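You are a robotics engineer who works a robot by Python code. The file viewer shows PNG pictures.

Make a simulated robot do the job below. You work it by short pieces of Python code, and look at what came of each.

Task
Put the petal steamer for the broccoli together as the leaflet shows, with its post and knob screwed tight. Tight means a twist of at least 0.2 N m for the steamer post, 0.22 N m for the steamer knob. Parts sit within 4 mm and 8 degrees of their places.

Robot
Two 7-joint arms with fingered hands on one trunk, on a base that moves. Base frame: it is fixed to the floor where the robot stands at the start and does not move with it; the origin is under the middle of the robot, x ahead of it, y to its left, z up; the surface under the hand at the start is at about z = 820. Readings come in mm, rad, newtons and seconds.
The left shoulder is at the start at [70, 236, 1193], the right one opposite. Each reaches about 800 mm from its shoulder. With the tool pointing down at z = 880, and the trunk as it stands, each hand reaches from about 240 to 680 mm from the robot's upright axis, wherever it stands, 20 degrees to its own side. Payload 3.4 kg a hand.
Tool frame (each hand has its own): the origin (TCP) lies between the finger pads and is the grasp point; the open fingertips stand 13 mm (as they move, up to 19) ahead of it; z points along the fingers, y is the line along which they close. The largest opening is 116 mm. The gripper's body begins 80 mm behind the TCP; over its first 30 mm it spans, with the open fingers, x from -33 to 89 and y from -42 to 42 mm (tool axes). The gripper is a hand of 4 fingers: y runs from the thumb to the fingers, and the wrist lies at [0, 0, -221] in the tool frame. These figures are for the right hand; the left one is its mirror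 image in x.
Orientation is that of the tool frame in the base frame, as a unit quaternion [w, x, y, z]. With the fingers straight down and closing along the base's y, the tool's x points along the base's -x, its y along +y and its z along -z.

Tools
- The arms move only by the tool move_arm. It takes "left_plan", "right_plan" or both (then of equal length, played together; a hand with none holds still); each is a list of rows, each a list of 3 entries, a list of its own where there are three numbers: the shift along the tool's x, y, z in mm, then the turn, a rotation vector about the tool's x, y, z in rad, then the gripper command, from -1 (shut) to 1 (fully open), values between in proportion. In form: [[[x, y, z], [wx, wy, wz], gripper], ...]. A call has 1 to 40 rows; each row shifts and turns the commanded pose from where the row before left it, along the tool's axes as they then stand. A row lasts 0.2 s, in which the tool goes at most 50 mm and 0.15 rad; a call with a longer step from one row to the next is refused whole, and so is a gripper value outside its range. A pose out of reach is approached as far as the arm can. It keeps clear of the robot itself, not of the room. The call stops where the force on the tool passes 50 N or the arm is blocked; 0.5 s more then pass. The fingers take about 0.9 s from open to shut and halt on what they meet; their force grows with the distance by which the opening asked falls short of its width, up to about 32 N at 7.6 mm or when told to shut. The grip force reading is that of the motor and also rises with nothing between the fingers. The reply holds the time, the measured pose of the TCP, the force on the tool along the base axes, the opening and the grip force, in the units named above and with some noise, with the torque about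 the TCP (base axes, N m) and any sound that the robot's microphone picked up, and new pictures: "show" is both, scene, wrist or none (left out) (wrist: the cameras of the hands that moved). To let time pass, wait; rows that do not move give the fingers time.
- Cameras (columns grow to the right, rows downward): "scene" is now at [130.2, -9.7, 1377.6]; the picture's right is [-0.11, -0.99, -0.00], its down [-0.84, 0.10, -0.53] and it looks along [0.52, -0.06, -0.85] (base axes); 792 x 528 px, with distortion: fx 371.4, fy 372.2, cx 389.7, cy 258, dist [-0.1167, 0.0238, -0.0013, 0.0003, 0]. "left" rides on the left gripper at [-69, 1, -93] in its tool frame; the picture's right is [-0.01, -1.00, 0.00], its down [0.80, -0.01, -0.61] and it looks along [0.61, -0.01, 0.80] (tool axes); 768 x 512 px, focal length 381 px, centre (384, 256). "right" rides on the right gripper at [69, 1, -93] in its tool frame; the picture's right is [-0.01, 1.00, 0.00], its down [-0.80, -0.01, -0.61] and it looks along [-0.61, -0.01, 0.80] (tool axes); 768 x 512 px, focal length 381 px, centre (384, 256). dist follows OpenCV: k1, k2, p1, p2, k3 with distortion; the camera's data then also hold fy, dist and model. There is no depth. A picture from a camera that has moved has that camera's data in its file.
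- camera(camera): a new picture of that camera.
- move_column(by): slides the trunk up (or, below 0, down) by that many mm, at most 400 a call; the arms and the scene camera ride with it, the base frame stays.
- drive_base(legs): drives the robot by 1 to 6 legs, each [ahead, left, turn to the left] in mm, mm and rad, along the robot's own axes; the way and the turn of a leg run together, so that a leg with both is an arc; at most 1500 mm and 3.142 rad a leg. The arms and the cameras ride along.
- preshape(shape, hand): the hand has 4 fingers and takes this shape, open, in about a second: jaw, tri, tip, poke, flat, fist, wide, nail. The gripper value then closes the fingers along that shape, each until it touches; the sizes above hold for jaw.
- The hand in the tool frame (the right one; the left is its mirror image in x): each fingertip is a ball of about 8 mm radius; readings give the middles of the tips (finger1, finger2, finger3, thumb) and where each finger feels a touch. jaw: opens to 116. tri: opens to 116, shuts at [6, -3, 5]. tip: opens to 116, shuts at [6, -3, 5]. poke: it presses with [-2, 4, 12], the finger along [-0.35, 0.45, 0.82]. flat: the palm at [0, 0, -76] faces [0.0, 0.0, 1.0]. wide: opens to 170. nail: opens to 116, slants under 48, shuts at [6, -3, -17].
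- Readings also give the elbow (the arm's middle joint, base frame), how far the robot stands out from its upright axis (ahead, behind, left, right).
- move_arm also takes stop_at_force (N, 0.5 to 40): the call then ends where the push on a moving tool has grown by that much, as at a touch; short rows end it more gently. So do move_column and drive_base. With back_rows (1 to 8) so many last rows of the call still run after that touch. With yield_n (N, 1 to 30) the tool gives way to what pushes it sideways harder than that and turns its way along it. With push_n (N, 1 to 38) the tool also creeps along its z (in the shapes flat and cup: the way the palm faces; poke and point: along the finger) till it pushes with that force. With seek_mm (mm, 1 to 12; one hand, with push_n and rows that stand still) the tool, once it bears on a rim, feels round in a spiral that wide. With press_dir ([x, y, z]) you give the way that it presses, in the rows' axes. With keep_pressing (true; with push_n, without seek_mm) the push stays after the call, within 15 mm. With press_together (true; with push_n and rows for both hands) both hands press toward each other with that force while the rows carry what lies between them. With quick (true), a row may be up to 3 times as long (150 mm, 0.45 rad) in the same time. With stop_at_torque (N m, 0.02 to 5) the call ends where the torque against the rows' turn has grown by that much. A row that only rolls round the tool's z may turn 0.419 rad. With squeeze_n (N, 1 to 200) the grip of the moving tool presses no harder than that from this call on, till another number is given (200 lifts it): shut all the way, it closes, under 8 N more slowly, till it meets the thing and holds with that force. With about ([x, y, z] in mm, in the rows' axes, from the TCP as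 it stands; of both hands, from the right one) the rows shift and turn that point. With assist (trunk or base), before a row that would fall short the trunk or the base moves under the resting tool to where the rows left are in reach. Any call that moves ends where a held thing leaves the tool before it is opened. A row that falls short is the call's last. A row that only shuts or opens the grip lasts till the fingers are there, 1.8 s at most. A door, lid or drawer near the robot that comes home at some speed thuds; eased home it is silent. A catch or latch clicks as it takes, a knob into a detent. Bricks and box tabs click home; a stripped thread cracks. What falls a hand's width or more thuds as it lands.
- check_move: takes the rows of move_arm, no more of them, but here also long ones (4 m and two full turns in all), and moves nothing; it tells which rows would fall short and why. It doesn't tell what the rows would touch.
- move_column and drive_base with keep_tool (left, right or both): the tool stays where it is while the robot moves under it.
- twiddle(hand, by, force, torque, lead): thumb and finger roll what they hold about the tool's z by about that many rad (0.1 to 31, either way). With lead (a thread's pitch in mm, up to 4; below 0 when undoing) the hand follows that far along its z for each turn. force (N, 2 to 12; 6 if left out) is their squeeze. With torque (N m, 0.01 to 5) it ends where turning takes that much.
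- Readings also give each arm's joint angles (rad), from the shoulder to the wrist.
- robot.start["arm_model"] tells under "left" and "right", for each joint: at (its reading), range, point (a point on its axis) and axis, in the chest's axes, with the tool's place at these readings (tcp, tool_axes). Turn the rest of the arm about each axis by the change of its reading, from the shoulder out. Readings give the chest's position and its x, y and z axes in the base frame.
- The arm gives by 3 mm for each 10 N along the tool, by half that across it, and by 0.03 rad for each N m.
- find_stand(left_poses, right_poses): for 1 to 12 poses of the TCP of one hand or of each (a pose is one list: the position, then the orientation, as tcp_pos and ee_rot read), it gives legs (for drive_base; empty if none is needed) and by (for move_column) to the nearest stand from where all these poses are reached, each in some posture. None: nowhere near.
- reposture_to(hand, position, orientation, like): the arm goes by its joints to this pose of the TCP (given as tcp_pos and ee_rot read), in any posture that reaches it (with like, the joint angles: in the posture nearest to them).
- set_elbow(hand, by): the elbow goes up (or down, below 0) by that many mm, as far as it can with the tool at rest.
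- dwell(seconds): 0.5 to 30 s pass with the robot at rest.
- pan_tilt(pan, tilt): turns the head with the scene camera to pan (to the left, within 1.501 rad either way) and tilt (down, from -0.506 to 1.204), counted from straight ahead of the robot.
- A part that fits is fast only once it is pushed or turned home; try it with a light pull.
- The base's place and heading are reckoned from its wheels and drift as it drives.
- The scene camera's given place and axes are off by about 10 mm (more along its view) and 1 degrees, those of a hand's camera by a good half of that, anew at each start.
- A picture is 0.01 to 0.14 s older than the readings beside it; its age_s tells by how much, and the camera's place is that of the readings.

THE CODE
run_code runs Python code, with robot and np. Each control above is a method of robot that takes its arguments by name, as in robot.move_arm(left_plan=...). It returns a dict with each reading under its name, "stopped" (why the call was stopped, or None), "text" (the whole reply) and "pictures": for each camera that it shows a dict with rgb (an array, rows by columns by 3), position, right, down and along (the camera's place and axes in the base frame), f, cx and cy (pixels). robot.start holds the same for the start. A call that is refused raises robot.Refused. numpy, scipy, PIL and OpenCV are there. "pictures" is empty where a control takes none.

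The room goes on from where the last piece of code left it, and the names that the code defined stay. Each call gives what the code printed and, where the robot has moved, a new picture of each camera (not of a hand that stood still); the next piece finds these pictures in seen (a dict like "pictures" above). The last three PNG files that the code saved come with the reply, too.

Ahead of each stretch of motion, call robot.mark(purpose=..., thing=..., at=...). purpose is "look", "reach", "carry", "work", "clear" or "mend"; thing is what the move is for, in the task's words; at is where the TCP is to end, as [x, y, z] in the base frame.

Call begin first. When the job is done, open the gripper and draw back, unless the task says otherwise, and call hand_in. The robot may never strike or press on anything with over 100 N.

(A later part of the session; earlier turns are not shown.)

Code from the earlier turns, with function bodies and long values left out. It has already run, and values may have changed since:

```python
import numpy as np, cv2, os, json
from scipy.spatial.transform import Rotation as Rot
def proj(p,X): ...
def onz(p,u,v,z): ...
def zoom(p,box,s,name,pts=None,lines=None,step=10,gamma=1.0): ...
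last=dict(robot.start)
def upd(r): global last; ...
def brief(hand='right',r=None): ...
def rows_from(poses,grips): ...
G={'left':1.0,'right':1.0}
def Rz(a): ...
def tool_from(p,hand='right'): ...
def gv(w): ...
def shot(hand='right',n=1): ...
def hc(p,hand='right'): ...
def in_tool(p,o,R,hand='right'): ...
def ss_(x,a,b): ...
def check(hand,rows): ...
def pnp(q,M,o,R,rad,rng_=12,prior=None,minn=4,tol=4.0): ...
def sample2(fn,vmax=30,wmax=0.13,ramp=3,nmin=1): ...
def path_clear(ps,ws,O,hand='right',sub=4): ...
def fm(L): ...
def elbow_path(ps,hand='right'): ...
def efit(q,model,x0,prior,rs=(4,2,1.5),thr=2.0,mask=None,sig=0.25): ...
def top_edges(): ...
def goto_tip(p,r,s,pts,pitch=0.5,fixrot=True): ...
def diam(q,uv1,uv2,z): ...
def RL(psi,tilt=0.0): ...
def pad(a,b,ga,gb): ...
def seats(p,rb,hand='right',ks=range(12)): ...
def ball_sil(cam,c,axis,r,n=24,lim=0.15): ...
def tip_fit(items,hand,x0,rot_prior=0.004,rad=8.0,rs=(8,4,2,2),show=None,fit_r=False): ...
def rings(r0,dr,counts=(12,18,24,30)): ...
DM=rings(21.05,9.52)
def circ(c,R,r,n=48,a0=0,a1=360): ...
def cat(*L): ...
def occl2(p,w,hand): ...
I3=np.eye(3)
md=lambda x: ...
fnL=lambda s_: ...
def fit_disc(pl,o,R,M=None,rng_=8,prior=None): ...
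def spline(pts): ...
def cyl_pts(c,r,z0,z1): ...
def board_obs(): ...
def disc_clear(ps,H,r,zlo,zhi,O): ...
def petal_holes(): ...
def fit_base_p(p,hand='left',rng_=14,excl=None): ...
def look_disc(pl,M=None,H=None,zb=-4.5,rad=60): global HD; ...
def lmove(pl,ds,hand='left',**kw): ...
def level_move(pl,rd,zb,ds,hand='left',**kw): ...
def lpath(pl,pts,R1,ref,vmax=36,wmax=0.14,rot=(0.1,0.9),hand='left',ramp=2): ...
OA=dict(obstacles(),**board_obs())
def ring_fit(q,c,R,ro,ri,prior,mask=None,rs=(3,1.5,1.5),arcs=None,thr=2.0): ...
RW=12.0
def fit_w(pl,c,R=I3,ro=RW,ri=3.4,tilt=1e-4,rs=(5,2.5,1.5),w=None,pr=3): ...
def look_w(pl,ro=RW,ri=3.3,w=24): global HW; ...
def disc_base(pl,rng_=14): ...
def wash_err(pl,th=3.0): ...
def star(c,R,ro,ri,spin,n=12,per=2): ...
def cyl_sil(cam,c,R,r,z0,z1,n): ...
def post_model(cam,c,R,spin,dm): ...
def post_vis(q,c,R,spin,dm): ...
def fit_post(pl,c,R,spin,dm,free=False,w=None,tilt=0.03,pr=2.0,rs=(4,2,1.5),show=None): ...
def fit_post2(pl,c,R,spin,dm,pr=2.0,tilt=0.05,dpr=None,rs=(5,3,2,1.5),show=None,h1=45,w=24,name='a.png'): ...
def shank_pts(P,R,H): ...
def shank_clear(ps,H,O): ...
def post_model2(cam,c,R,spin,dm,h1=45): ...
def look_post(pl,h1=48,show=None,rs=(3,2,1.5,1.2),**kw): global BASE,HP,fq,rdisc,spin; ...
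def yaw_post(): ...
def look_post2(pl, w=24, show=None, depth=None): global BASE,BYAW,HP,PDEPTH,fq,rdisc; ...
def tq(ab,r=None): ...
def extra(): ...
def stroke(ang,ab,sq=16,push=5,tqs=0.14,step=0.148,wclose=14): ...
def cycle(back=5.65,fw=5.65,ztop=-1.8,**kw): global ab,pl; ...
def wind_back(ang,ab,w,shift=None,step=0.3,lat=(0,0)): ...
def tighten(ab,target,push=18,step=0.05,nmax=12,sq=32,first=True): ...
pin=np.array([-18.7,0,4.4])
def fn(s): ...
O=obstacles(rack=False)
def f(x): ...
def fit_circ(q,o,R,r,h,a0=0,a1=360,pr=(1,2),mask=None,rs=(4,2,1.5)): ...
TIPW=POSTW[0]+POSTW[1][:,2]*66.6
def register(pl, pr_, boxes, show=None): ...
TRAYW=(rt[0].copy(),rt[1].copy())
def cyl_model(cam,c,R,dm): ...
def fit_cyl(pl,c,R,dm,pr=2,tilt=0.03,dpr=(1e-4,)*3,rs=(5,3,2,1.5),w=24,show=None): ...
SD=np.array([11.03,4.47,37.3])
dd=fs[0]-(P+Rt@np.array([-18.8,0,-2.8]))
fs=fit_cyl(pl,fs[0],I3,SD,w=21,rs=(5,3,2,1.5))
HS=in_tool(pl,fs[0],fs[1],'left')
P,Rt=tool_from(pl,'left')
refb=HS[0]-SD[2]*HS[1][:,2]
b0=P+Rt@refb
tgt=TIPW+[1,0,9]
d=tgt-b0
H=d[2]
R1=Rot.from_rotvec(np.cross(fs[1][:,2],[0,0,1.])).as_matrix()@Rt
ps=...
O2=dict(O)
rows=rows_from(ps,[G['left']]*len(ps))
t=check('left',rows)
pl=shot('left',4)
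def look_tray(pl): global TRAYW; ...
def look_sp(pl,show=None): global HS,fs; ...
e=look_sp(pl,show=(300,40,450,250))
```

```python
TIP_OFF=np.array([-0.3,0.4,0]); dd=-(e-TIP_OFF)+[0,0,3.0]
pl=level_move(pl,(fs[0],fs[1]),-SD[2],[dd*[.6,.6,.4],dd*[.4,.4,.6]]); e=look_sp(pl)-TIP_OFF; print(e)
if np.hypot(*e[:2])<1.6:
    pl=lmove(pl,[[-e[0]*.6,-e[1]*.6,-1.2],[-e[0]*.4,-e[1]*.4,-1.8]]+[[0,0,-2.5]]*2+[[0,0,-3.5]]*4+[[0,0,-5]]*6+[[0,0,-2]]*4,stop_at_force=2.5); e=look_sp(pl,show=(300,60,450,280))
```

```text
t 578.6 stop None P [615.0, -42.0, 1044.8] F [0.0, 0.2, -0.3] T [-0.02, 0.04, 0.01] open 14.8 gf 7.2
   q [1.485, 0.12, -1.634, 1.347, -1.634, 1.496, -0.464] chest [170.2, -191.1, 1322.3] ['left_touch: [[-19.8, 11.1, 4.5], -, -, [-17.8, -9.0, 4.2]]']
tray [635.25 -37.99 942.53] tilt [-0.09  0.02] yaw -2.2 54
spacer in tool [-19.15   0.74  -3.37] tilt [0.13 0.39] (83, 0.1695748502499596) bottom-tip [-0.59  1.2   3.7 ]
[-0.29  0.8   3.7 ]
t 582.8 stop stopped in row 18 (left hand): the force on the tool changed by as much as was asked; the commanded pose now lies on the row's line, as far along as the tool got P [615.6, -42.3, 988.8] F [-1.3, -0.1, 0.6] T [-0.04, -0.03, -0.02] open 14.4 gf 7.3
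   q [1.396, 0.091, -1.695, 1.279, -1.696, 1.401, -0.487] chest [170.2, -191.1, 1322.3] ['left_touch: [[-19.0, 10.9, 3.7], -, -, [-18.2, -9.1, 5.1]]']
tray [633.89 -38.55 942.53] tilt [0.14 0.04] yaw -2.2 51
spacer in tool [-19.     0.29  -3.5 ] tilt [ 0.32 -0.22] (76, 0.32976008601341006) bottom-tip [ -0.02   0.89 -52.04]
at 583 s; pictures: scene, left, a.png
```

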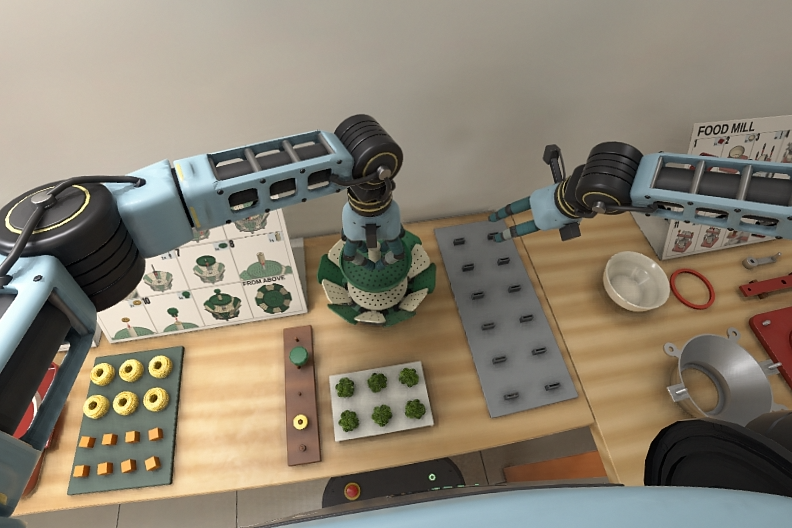

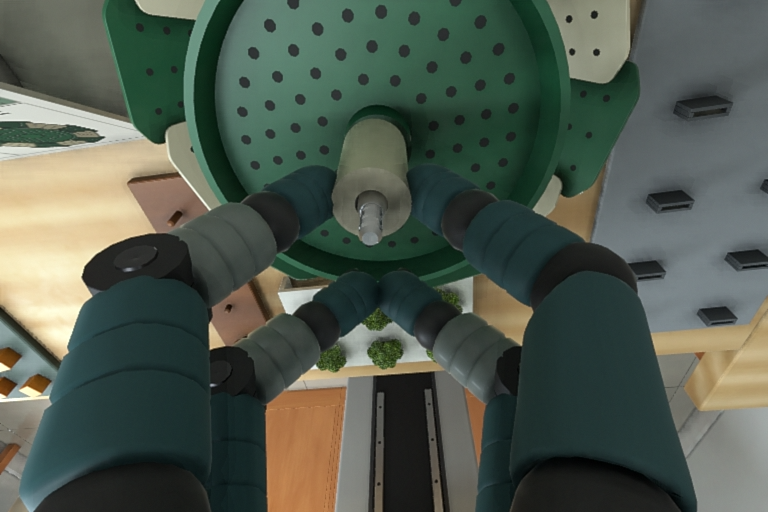

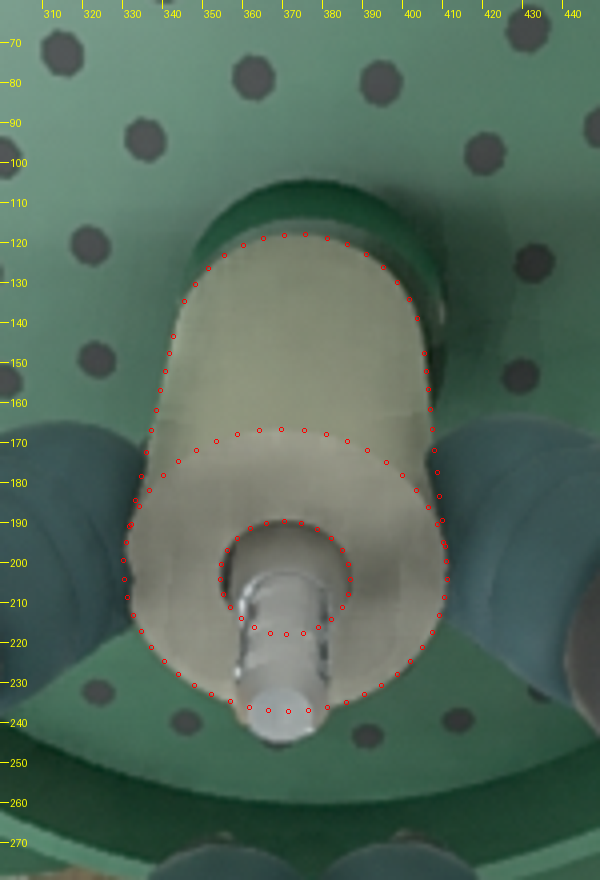

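```python
P,Rt=tool_from(pl,'left'); p0=P+Rt@pin; SPW=fs[0].copy(); q=hc(pl,'left')
print(RW, onz(hc(seen['left'],'left'),229,309,841))
yw=np.array([353.0,28.7,842.]); R1=RL(np.radians(-40))
O.pop('spacer',None); O['spacer']=np.concatenate([circ(SPW-[0,0,z],I3,11,16)[0] for z in (0,10,20,30)])
O['pegs']=np.concatenate([circ(np.array([x,y,z]),I3,r,10)[0] for x,y,r,zz in ((314.6,12.7,5,(833,839)),(314.6,12.7,3,(844,)),(412.3,50,3.5,(835,843,850)),(494,87,3,(835,845))) for z in zz]); O['broc']=OA['broc']
d=yw-p0; d[2]=0; up=TIPW[2]+19-p0[2]
psm=lpath(pl,[p0+[0,0,18],p0+0.04*d+[0,0,up-4],p0+0.2*d+[0,0,up],p0+0.5*d+[0,0,up-35],p0+0.8*d+[0,0,-70],yw+[0,0,24]],R1,pin,vmax=40,ramp=2,rot=(0.15,0.9))
print(fm(path_clear(psm,36,O,'left'))); rows=rows_from(psm,[gv(38)]*len(psm))
ext=psm+[(psm[-1][0]-[0,0,26],R1)]; print(fm(path_clear(ext[-2:],34,O,'left')),fm(path_clear([ext[-1]]*2,10,O,'left')))
print(len(rows),check('left',rows_from(ext,[gv(38)]*len(ext)))[:300],elbow_path(ext,'left')[0])
```

```text
12.0 [405.29  44.89 841.  ]
[(5.8, 'spacer', 'f1.tip', 0.8), (10.8, 'post', 'th.tip', 1.5), (17.5, 'pegs', 'f3.nail', 13.0), (21.0, 'tray', 'f3.nail', 0.0), (26.8, 'broc', 'th.nail', 10.5)]
[(7.4, 'pegs', 'f3.tip', 1.0), (30.8, 'broc', 'th.prox', 1.0), (52.3, 'knob', 'f1.prox', 1.0)] [(12.1, 'pegs', 'f3.mid', 0.0), (33.0, 'broc', 'th.prox', 0.0), (55.1, 'knob', 'f1.prox', 0.0)]
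13 every row is in reach
left fingertips at the last pose, as now bent (base frame): [[364.0, 42.0, 841.0], [329.0, 59.0, 844.0], [320.0, 48.0, 844.0], [344.0, 19.0, 840.0]] [ 1.19  0.76 -2.18  2.16 -2.38  1.08 -0.96]
at 583 s; pictures: scene
```

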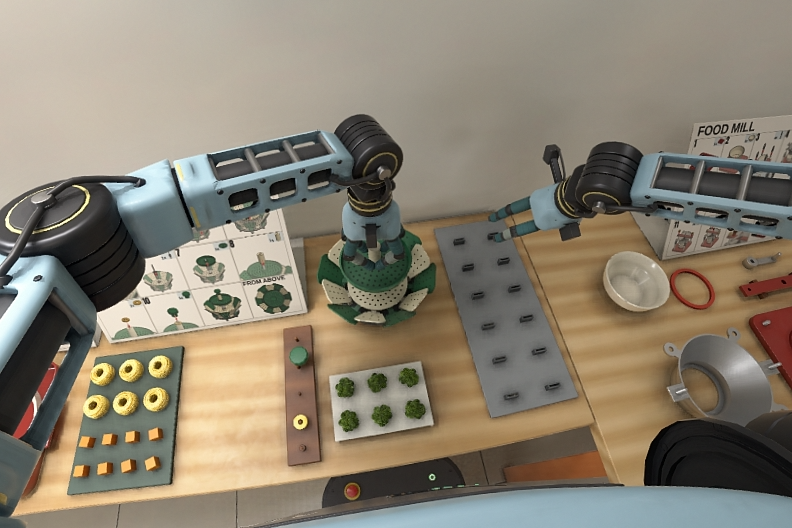

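```python
G['left']=gv(37)
robot.mark(purpose='clear',thing='cream spacer',at=psm[3][0].tolist())
upd(robot.move_arm(left_plan=[[[0,0,0],[0,0,0],G['left']]])); brief('left')
robot.mark(purpose='reach',thing='yellow washer',at=psm[-1][0].tolist())
upd(robot.move_arm(left_plan=rows_from(psm,[G['left']]*len(psm)))); brief('left'); shot('left'); pl=shot('left',4); zoom(pl,(300,70,460,230),6,'a.png',gamma=0.7)
```

```text
t 584.2 stop None P [615.6, -42.3, 988.6] F [-0.4, 0.6, -0.1] T [0.01, -0.02, -0.02] open 36.8 gf 0.1
   q [1.396, 0.091, -1.695, 1.279, -1.696, 1.403, -0.487] chest [170.2, -191.1, 1322.3] []
t 587.7 stop None P [337.8, 43.0, 871.7] F [0.7, -1.7, 0.5] T [-0.02, 0.02, 0.03] open 36.8 gf 0.1
   q [1.23, 0.808, -2.164, 2.255, -2.354, 1.147, -0.955] chest [168.8, -190.4, 1322.2] []
at 588 s; pictures: scene, left, a.png
```

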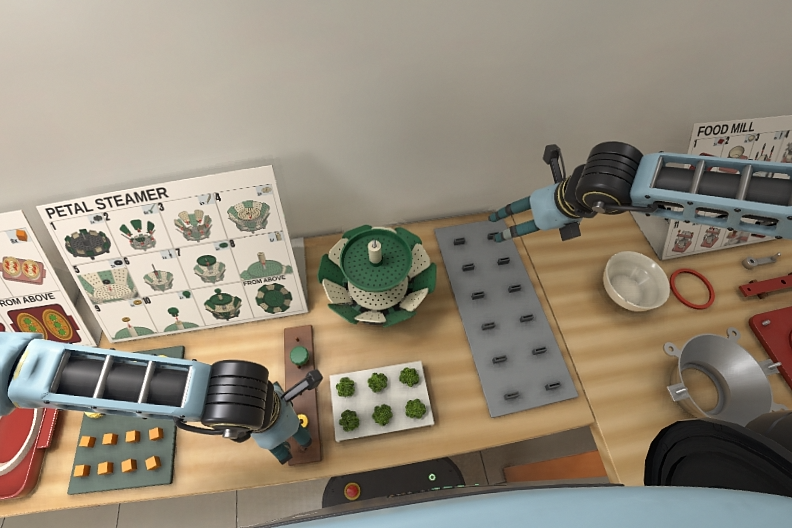

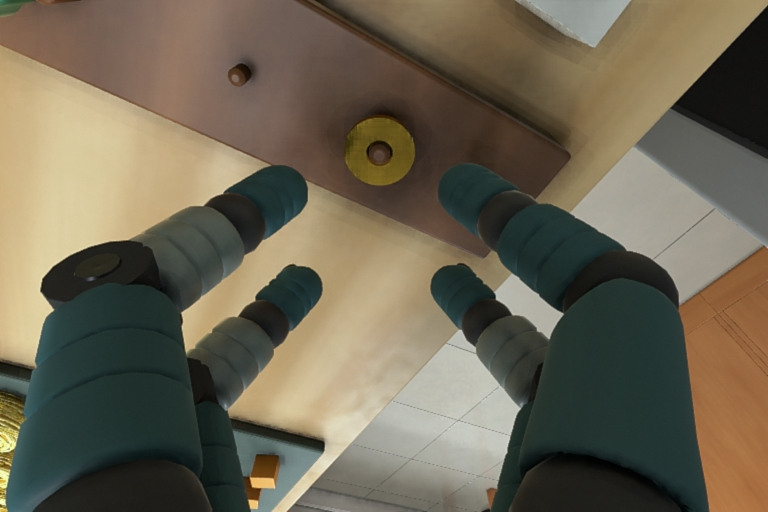

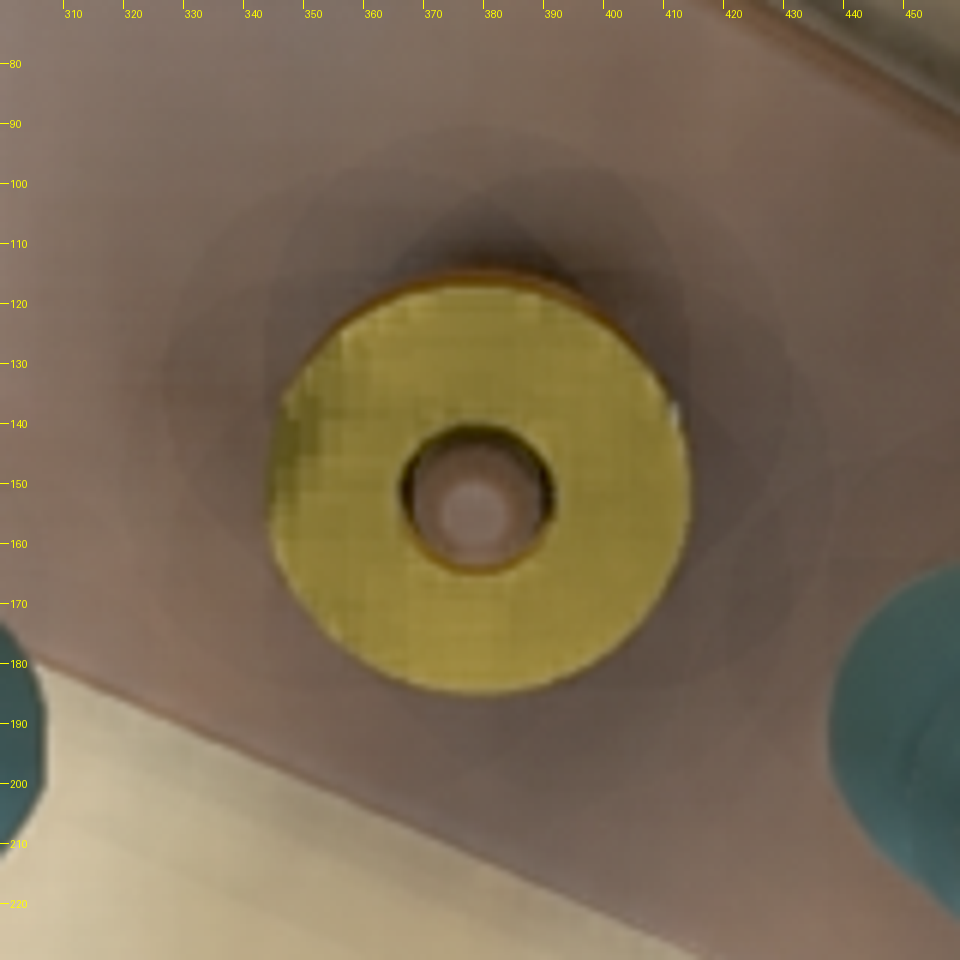

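```python
q=hc(pl,'left'); w_=fit_w(pl,onz(q,379,151.5,843),ro=12.0,ri=4.46,rs=(3,2,1.5),w=37); print(w_[0],w_[2:6]); P,Rt=tool_from(pl,'left')
G['left']=gv(33); dd=w_[0]-(P+Rt@np.array([-18.7,0,3.6])); print(dd)
robot.mark(purpose='reach',thing='yellow washer',at=(P+dd).tolist())
pl=lmove(pl,[dd*[.5,.5,.3],dd*[.4,.4,.4],dd*[.1,.1,.2],dd*[0,0,.1]]); pl=shot('left',3)
zoom(pl,(290,120,460,260),6,'a.png',gamma=0.7)
w_=fit_w(pl,w_[0],ro=12.0,ri=4.46,rs=(8,4,2,1.5),w=33); HW=in_tool(pl,w_[0],w_[1],'left'); print(w_[0],w_[2:6],HW[0]); zoom(pl,(290,120,460,260),6,'a.png',gamma=0.7,pts=proj(hc(pl,'left'),w_[6])); print(last['left_fingertips'])
```

```text
[351.91  27.97 839.75] (np.float64(11.999996302349851), np.float64(4.469200149608433), 84, 0.2330263094322671)
[  0.01  -2.04 -25.43]
t 588.9 stop None P [339.5, 39.1, 846.1] F [0.0, 0.6, -0.3] T [-0.03, -0.02, 0.0] open 32.0 gf 0.1
   q [1.194, 0.752, -2.187, 2.168, -2.382, 1.098, -0.937] chest [169.0, -190.5, 1322.0] []
[352.33  27.35 840.62] (np.float64(12.00000005060433), np.float64(4.490239845487375), 84, 0.17170638659090523) [-16.57  -1.26   4.86]
[[-19.4, 24.1, 4.0], [18.9, 23.9, 4.7], [19.1, -23.6, 5.0], [-18.5, -23.3, 4.6]]
at 589 s; pictures: scene, left, a.png
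```

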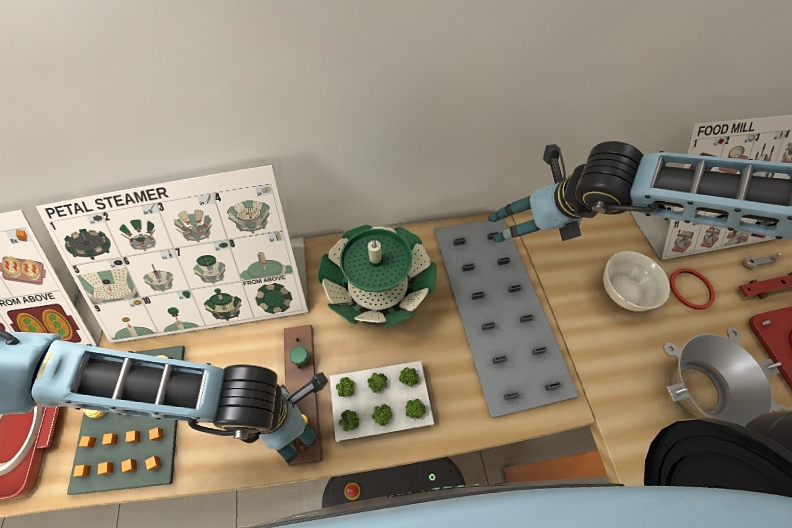

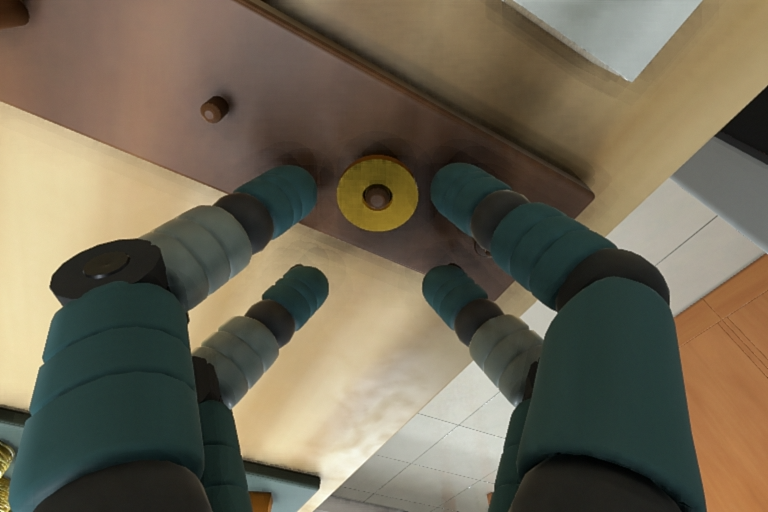

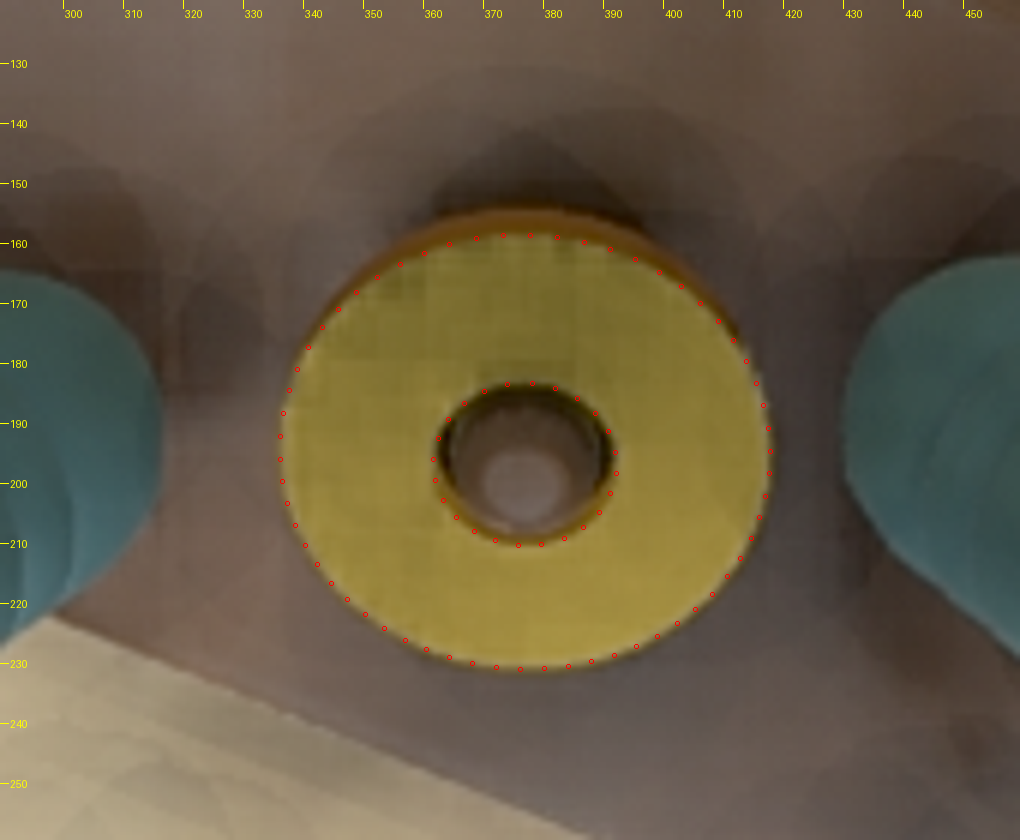

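```python
P,Rt=tool_from(pl,'left'); dd=Rt@np.array([2.1,-1.2,1.7])
pl=lmove(pl,[dd*0.6,dd*0.4]); w_=fit_w(pl,w_[0],ro=12.0,ri=4.49,rs=(8,4,2,1.5),w=33); HW=in_tool(pl,w_[0],w_[1],'left'); print(w_[0],w_[2:6],HW[0])
if abs(HW[0][0]+18.7)<1.2 and abs(HW[0][1])<1.6 and 2.0<HW[0][2]<3.9:
    G['left']=gv(16); upd(robot.move_arm(left_plan=[[[0,0,0],[0,0,0],G['left']]],squeeze_n=3)); brief('left'); pl=shot('left',3)
    w_=look_w(pl,ro=12.0,ri=4.49); zoom(pl,(290,120,460,260),6,'a.png',gamma=0.7,pts=proj(hc(pl,'left'),w_[6]))
```

```text
t 589.6 stop None P [337.9, 42.2, 844.5] F [-0.1, -0.1, -0.4] T [0.01, -0.01, 0.03] open 32.0 gf 0.0
   q [1.189, 0.759, -2.192, 2.171, -2.395, 1.094, -0.935] chest [168.8, -190.4, 1322.0] []
[351.77  29.05 840.88] (np.float64(11.999999286017767), np.float64(4.496841158238299), 84, 0.262414613960757) [-19.    -0.31   2.77]
t 591.0 stop None P [337.9, 42.2, 844.6] F [-0.3, -0.1, 0.1] T [0.02, -0.01, -0.01] open 15.3 gf 1.6
   q [1.189, 0.759, -2.192, 2.171, -2.395, 1.094, -0.935] chest [168.8, -190.5, 1322.0] ['left_touch: [[-17.5, 12.0, 5.5], -, -, [-19.0, -10.2, 5.3]]']
washer top in tool [-19.52   1.16   2.68] tilt [-0.06  0.05] (69, 0.26025390260484493)
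at 591 s; pictures: scene, left, a.png
```

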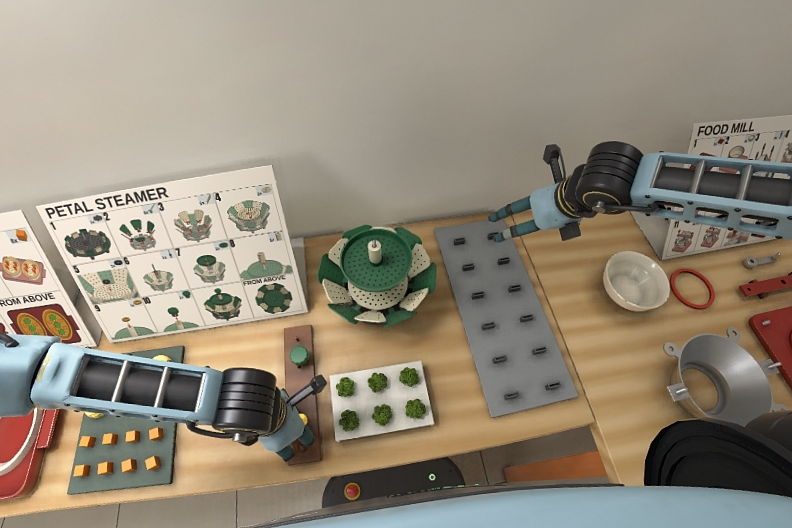

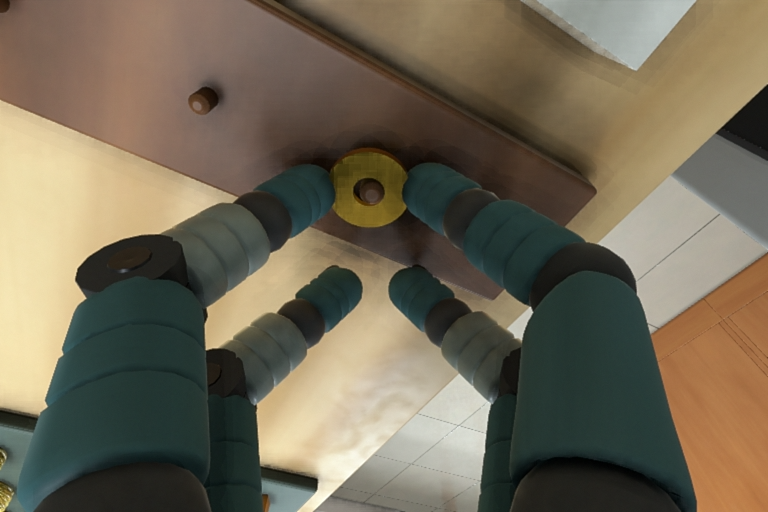

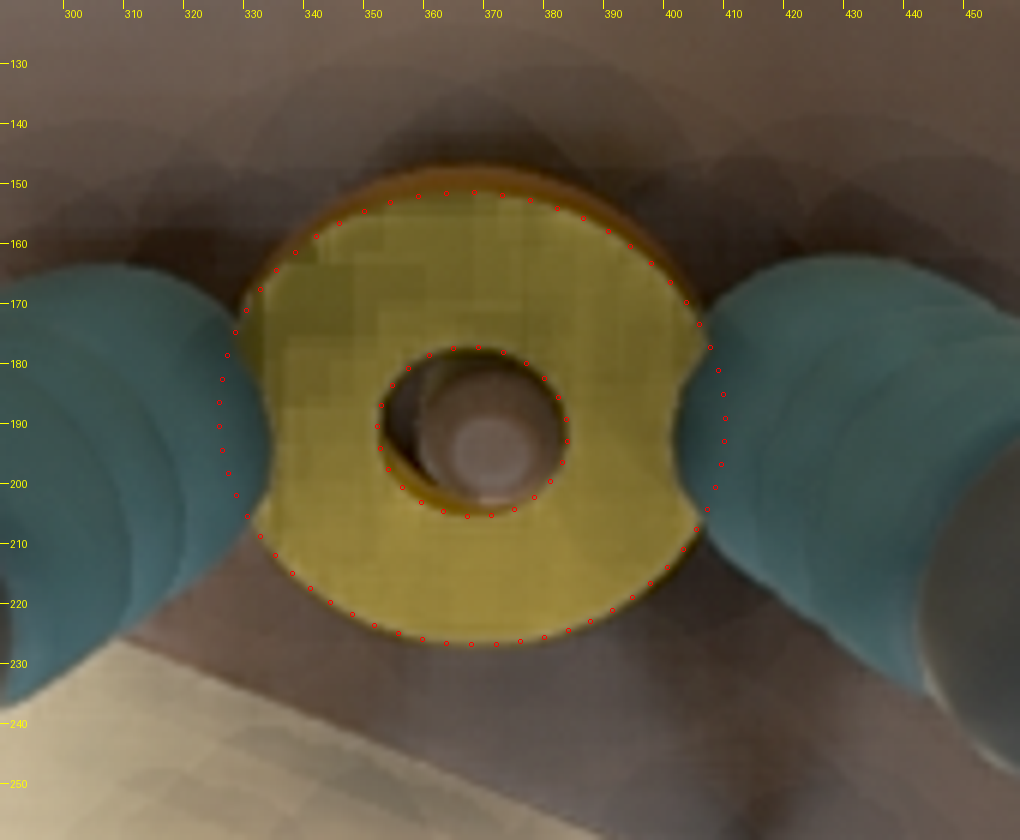

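```python
P,Rt=tool_from(pl,'left'); refb=HW[0]-3*HW[1][:,2]; b0=P+Rt@refb; TIPW=TRAYW[0]+[0,0,63.9]+TIP_OFF; tgt=TIPW+[0,0,13]; d=tgt-b0; H=d[2]; d[2]=0
R1=RL(np.radians(30))
pre=[(P+[0,0,z],Rt) for z in (0,2,6,12)]
P0s=pre[-1][0]; sp=spline([P0s+Rt@refb,b0+0.015*d+[0,0,38],b0+0.14*d+[0,0,88],b0+0.42*d+[0,0,H-22],b0+0.75*d+[0,0,H+6],tgt]); rv=Rot.from_matrix(R1@Rt.T).as_rotvec()
def fn(s):
    R=Rot.from_rotvec(rv*ss_(s,0.15,0.9)).as_matrix()@Rt; return sp(s)-R@refb,R
ps=pre+sample2(fn,vmax=30,wmax=0.13,ramp=2)[1:]
print(disc_clear(ps,(refb,),12,0,3,O),fm(path_clear(ps,21,O,'left')))
rows=rows_from(ps,[G['left']]*len(ps)); t=check('left',rows); print(len(rows),t[:200])
if 'short' not in t:
    robot.mark(purpose='carry',thing='yellow washer',at=ps[-1][0].tolist())
    upd(robot.move_arm(left_plan=rows)); brief('left'); shot('left'); pl=shot('left',4)
    w_=look_w(pl,ro=12.0,ri=4.49); tr=look_tray(pl); e=w_[0]-3*w_[1][:,2]-(tr[0]+[0,0,63.9]+TIP_OFF); print(e); zoom(pl,(290,60,460,260),5,'a.png',gamma=0.7,pts=proj(hc(pl,'left'),w_[6]))
```

```text
[(13.3, 'post', 20), (25.2, 'pegs', 0), (27.7, 'spacer', 20), (48.7, 'broc', 5.7), (65.9, 'tray', 20), (80.6, 'knob', 5.7)] [(9.7, 'pegs', 'th.tip', 0.0), (10.1, 'post', 'th.tip', 19.2), (19.5, 'spacer', 'f1.nail', 20.0), (32.8, 'broc', 'th.prox', 0.0), (54.9, 'knob', 'f1.prox', 0.0)]
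20 every row is in reach
left fingertips at the last pose, as now bent (base frame): [[624.0, -24.0, 1020.0], [594.0, -49.0, 1021.0], [606.0, -70.0, 1021.0], [641.0, -54.0, 1020.0]]
t 595.9 stop None P [615.8, -50.6, 1023.4] F [-0.2, 0.0, -0.7] T [0.01, 0.0, 0.0] open 17.3 gf 3.5
   q [1.443, 0.098, -1.641, 1.328, -1.674, 1.461, -0.199] chest [170.7, -192.4, 1318.6] ['left_touch: [[-18.5, 12.1, 3.7], -, -, [-19.5, -10.3, 5.1]]']
washer top in tool [-19.63   1.11   2.59] tilt [0.23 0.9 ] (68, 0.11612365697052315)
tray [635.86 -38.78 941.55] tilt [-0.19 -0.03] yaw -2.2 50
[-1.66 -3.42 11.02]
at 596 s; pictures: scene, left, a.png
```

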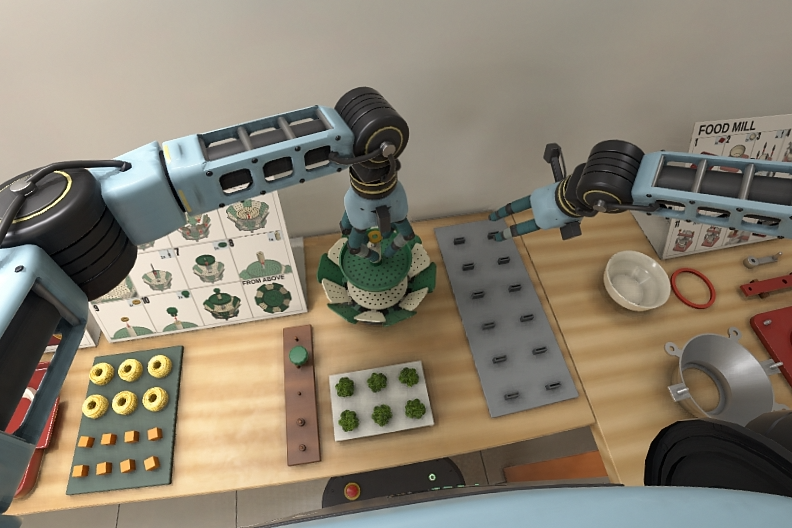

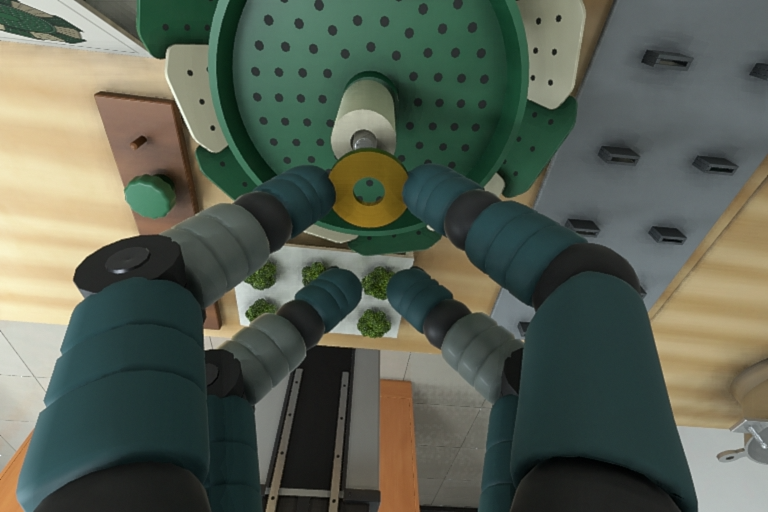

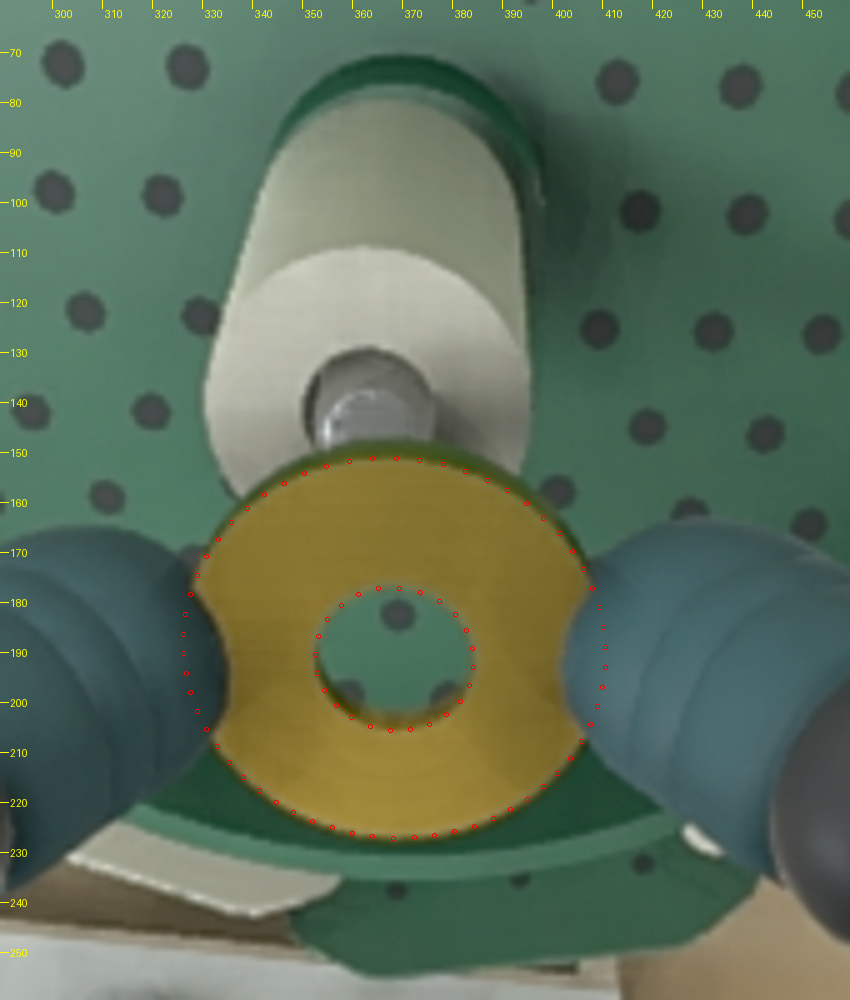

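```python
def spacer_on(pl,mask_c=None):
    q=hc(pl,'left'); mk0=occl2(pl,22,'left'); c=TRAYW[0]+[0,0.5,48.3]
    if mask_c is not None:
        u=proj(q,mask_c[None])[0]; mk=lambda uv:mk0(uv)|(np.linalg.norm((uv-u)/[46,46],axis=1)<1)
    else: mk=mk0
    md=lambda x:cyl_model(q['position'],c+x[:3],Rot.from_rotvec([x[3],x[4],0]).as_matrix(),SD)
    x,n_,rms,uv=efit(q,md,np.zeros(5),np.r_[1.5,1.5,1.5,0.01,0.01],rs=(5,3,2,1.5),mask=mk,thr=1.5); print('spacer top - tray',(c+x[:3]-TRAYW[0]).round(2),n_,round(rms,2)); return c+x[:3]
sc_=spacer_on(pl,w_[0]); e=w_[0]-3*w_[1][:,2]-(sc_+[0,0,15.7]); print(e)
dd=-e+[0,0,2.5]
pl=level_move(pl,w_,-3,[dd*[.6,.6,.3],dd*[.4,.4,.7]]); w_=look_w(pl,ro=12.0,ri=4.49); tr=look_tray(pl); sc_=spacer_on(pl,w_[0]); e=w_[0]-3*w_[1][:,2]-(sc_+[0,0,15.7]); print(e)
zoom(pl,(290,60,460,260),5,'a.png',gamma=0.7)
```

```text
spacer top - tray [-0.36  0.87 49.12] 81 0.54
[-1.6  -3.88 10.1 ]
t 597.4 stop None P [618.7, -48.0, 1016.8] F [0.2, -0.1, 0.6] T [0.02, 0.04, 0.0] open 17.3 gf 3.2
   q [1.436, 0.098, -1.655, 1.323, -1.689, 1.45, -0.201] chest [170.7, -192.5, 1318.6] ['left_touch: [[-17.6, 11.9, 4.4], -, -, [-19.1, -10.0, 5.0]]']
washer top in tool [-19.64   1.12   2.61] tilt [-0.26  0.32] (68, 0.17735948255788572)
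tray [635.8  -38.15 943.1 ] tilt [-0.02 -0.01] yaw -2.2 52
spacer top - tray [-0.21  1.   49.43] 58 0.31
[ 0.7  -0.23  2.03]
at 597 s; pictures: scene, left, a.png
```

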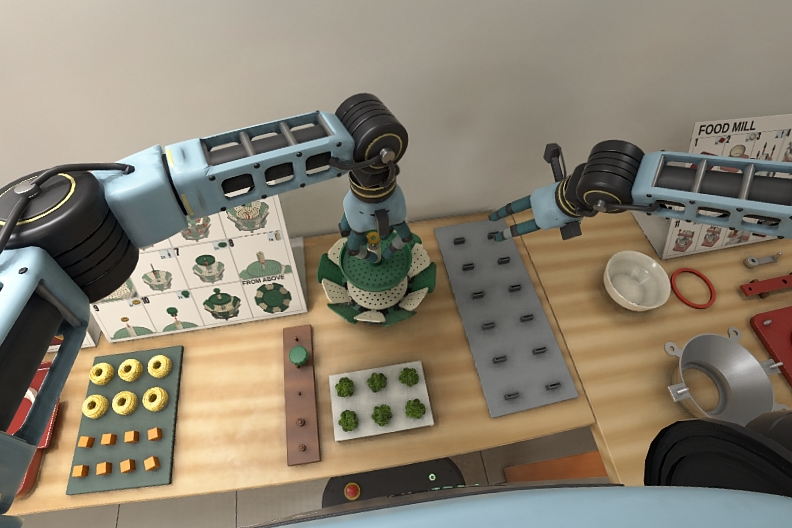

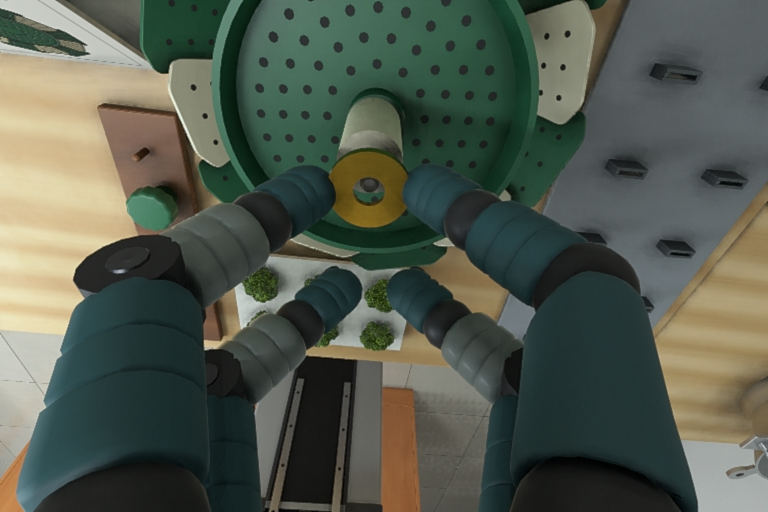

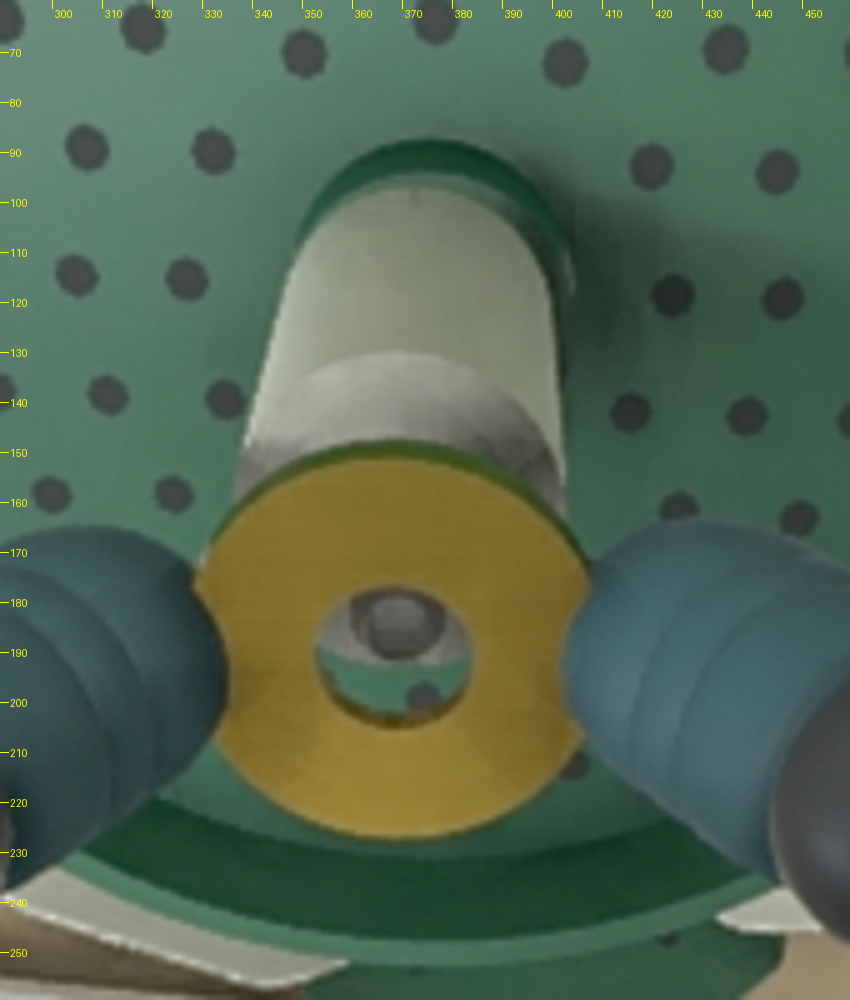

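```python
pl=lmove(pl,[[-0.4,0,-1.5],[-0.3,0,-2]]+[[0,0,-2.5]]*4+[[0,0,-1.2]]*4,stop_at_force=1.8)
w_=look_w(pl,ro=12.0,ri=4.49); tr=look_tray(pl); print('washer top - tray',w_[0]-tr[0]); zoom(pl,(290,80,460,280),5,'a.png',gamma=0.7)
```

```text
t 600.1 stop None P [617.1, -45.4, 1000.0] F [-0.9, -0.8, 0.3] T [0.0, -0.01, -0.02] open 17.5 gf 3.5
   q [1.41, 0.098, -1.674, 1.309, -1.707, 1.421, -0.209] chest [170.5, -192.9, 1318.6] ['left_touch: [[-18.1, 12.1, 3.1], -, -, [-19.0, -9.8, 5.5]]']
washer top in tool [-20.4    0.57   1.26] tilt [5.58 1.19] (66, 0.6741920461953237)
tray [635.41 -37.33 942.75] tilt [0.09 0.07] yaw -2.3 52
washer top - tray [ 0.6   2.73 55.58]
at 600 s; pictures: scene, left, a.png
```

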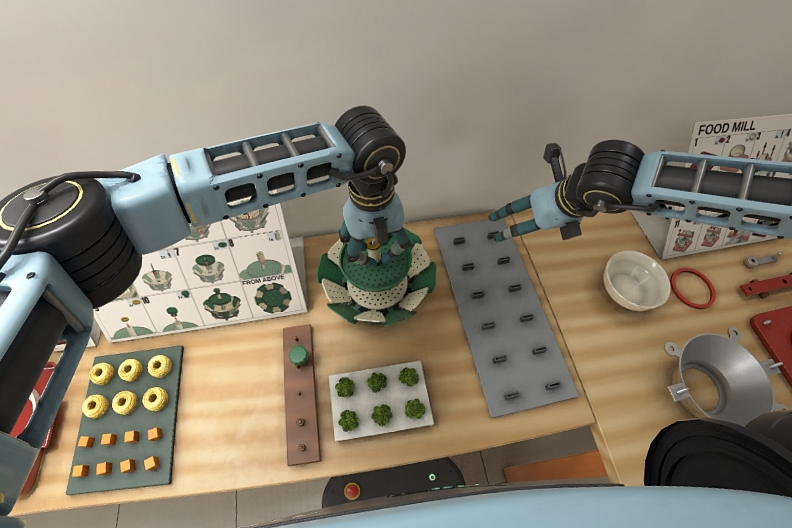

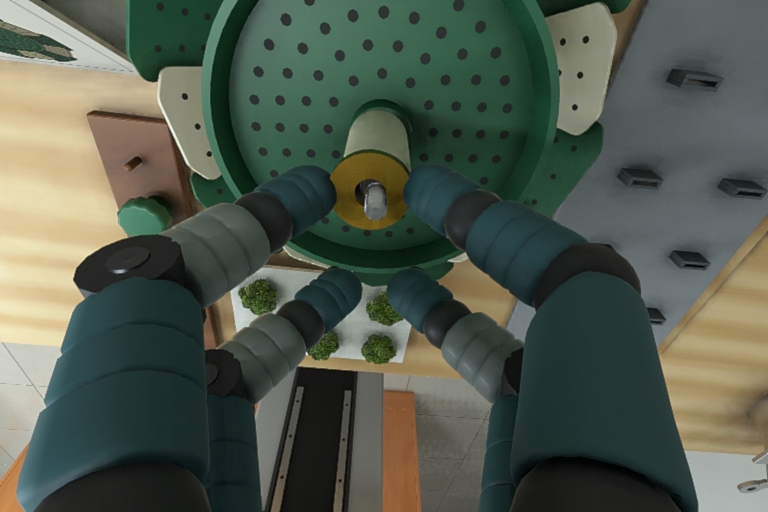

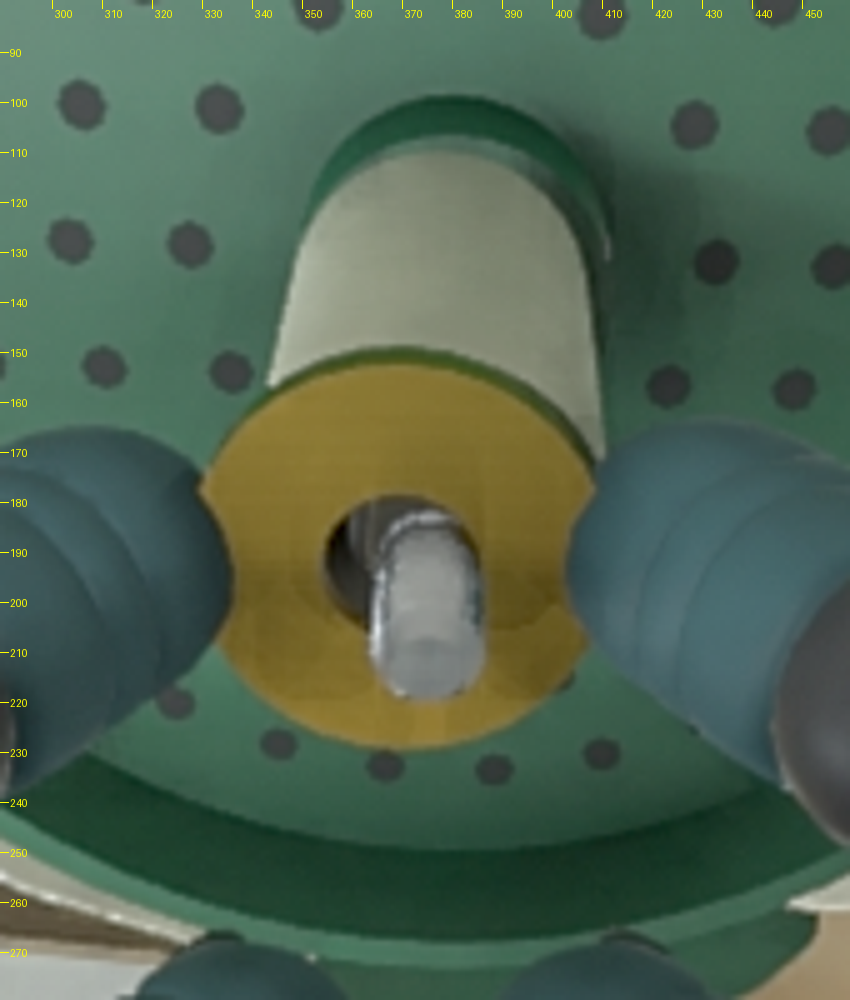

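```python
P,Rt=tool_from(pl,'left')
pl=lmove(pl,[Rt@np.array([0.15,-0.9,0]),Rt@np.array([0.15,-0.8,0.3])]+[[0,0,-1.1]]*3,stop_at_force=2.0)
HW=(np.array([-19.7,1.0,2.4]),HW[1]); w_=look_w(pl,ro=12.0,ri=4.49); tr=look_tray(pl); print('washer top - tray',w_[0]-tr[0]); zoom(pl,(290,80,460,280),5,'a.png',gamma=0.7)
```

```text
t 601.9 stop stopped in row 5 (left hand): the force on the tool changed by as much as was asked; the commanded pose now lies on the row's line, as far along as the tool got P [620.7, -48.0, 997.5] F [-0.3, -1.5, 0.5] T [-0.01, -0.03, -0.01] open 17.5 gf 3.0
   q [1.407, 0.089, -1.676, 1.295, -1.71, 1.417, -0.213] chest [170.4, -192.5, 1318.6] ['left_touch: [[-18.3, 11.6, 4.7], -, -, [-19.0, -9.0, 5.1]]']
washer top in tool [-19.42   0.62   1.51] tilt [9.15 3.62] (67, 0.54407273223594)
tray [635.05 -38.78 942.3 ] tilt [0.07 0.03] yaw -2.2 50
washer top - tray [ 0.87  1.25 52.74]
at 602 s; pictures: scene, a.png
```

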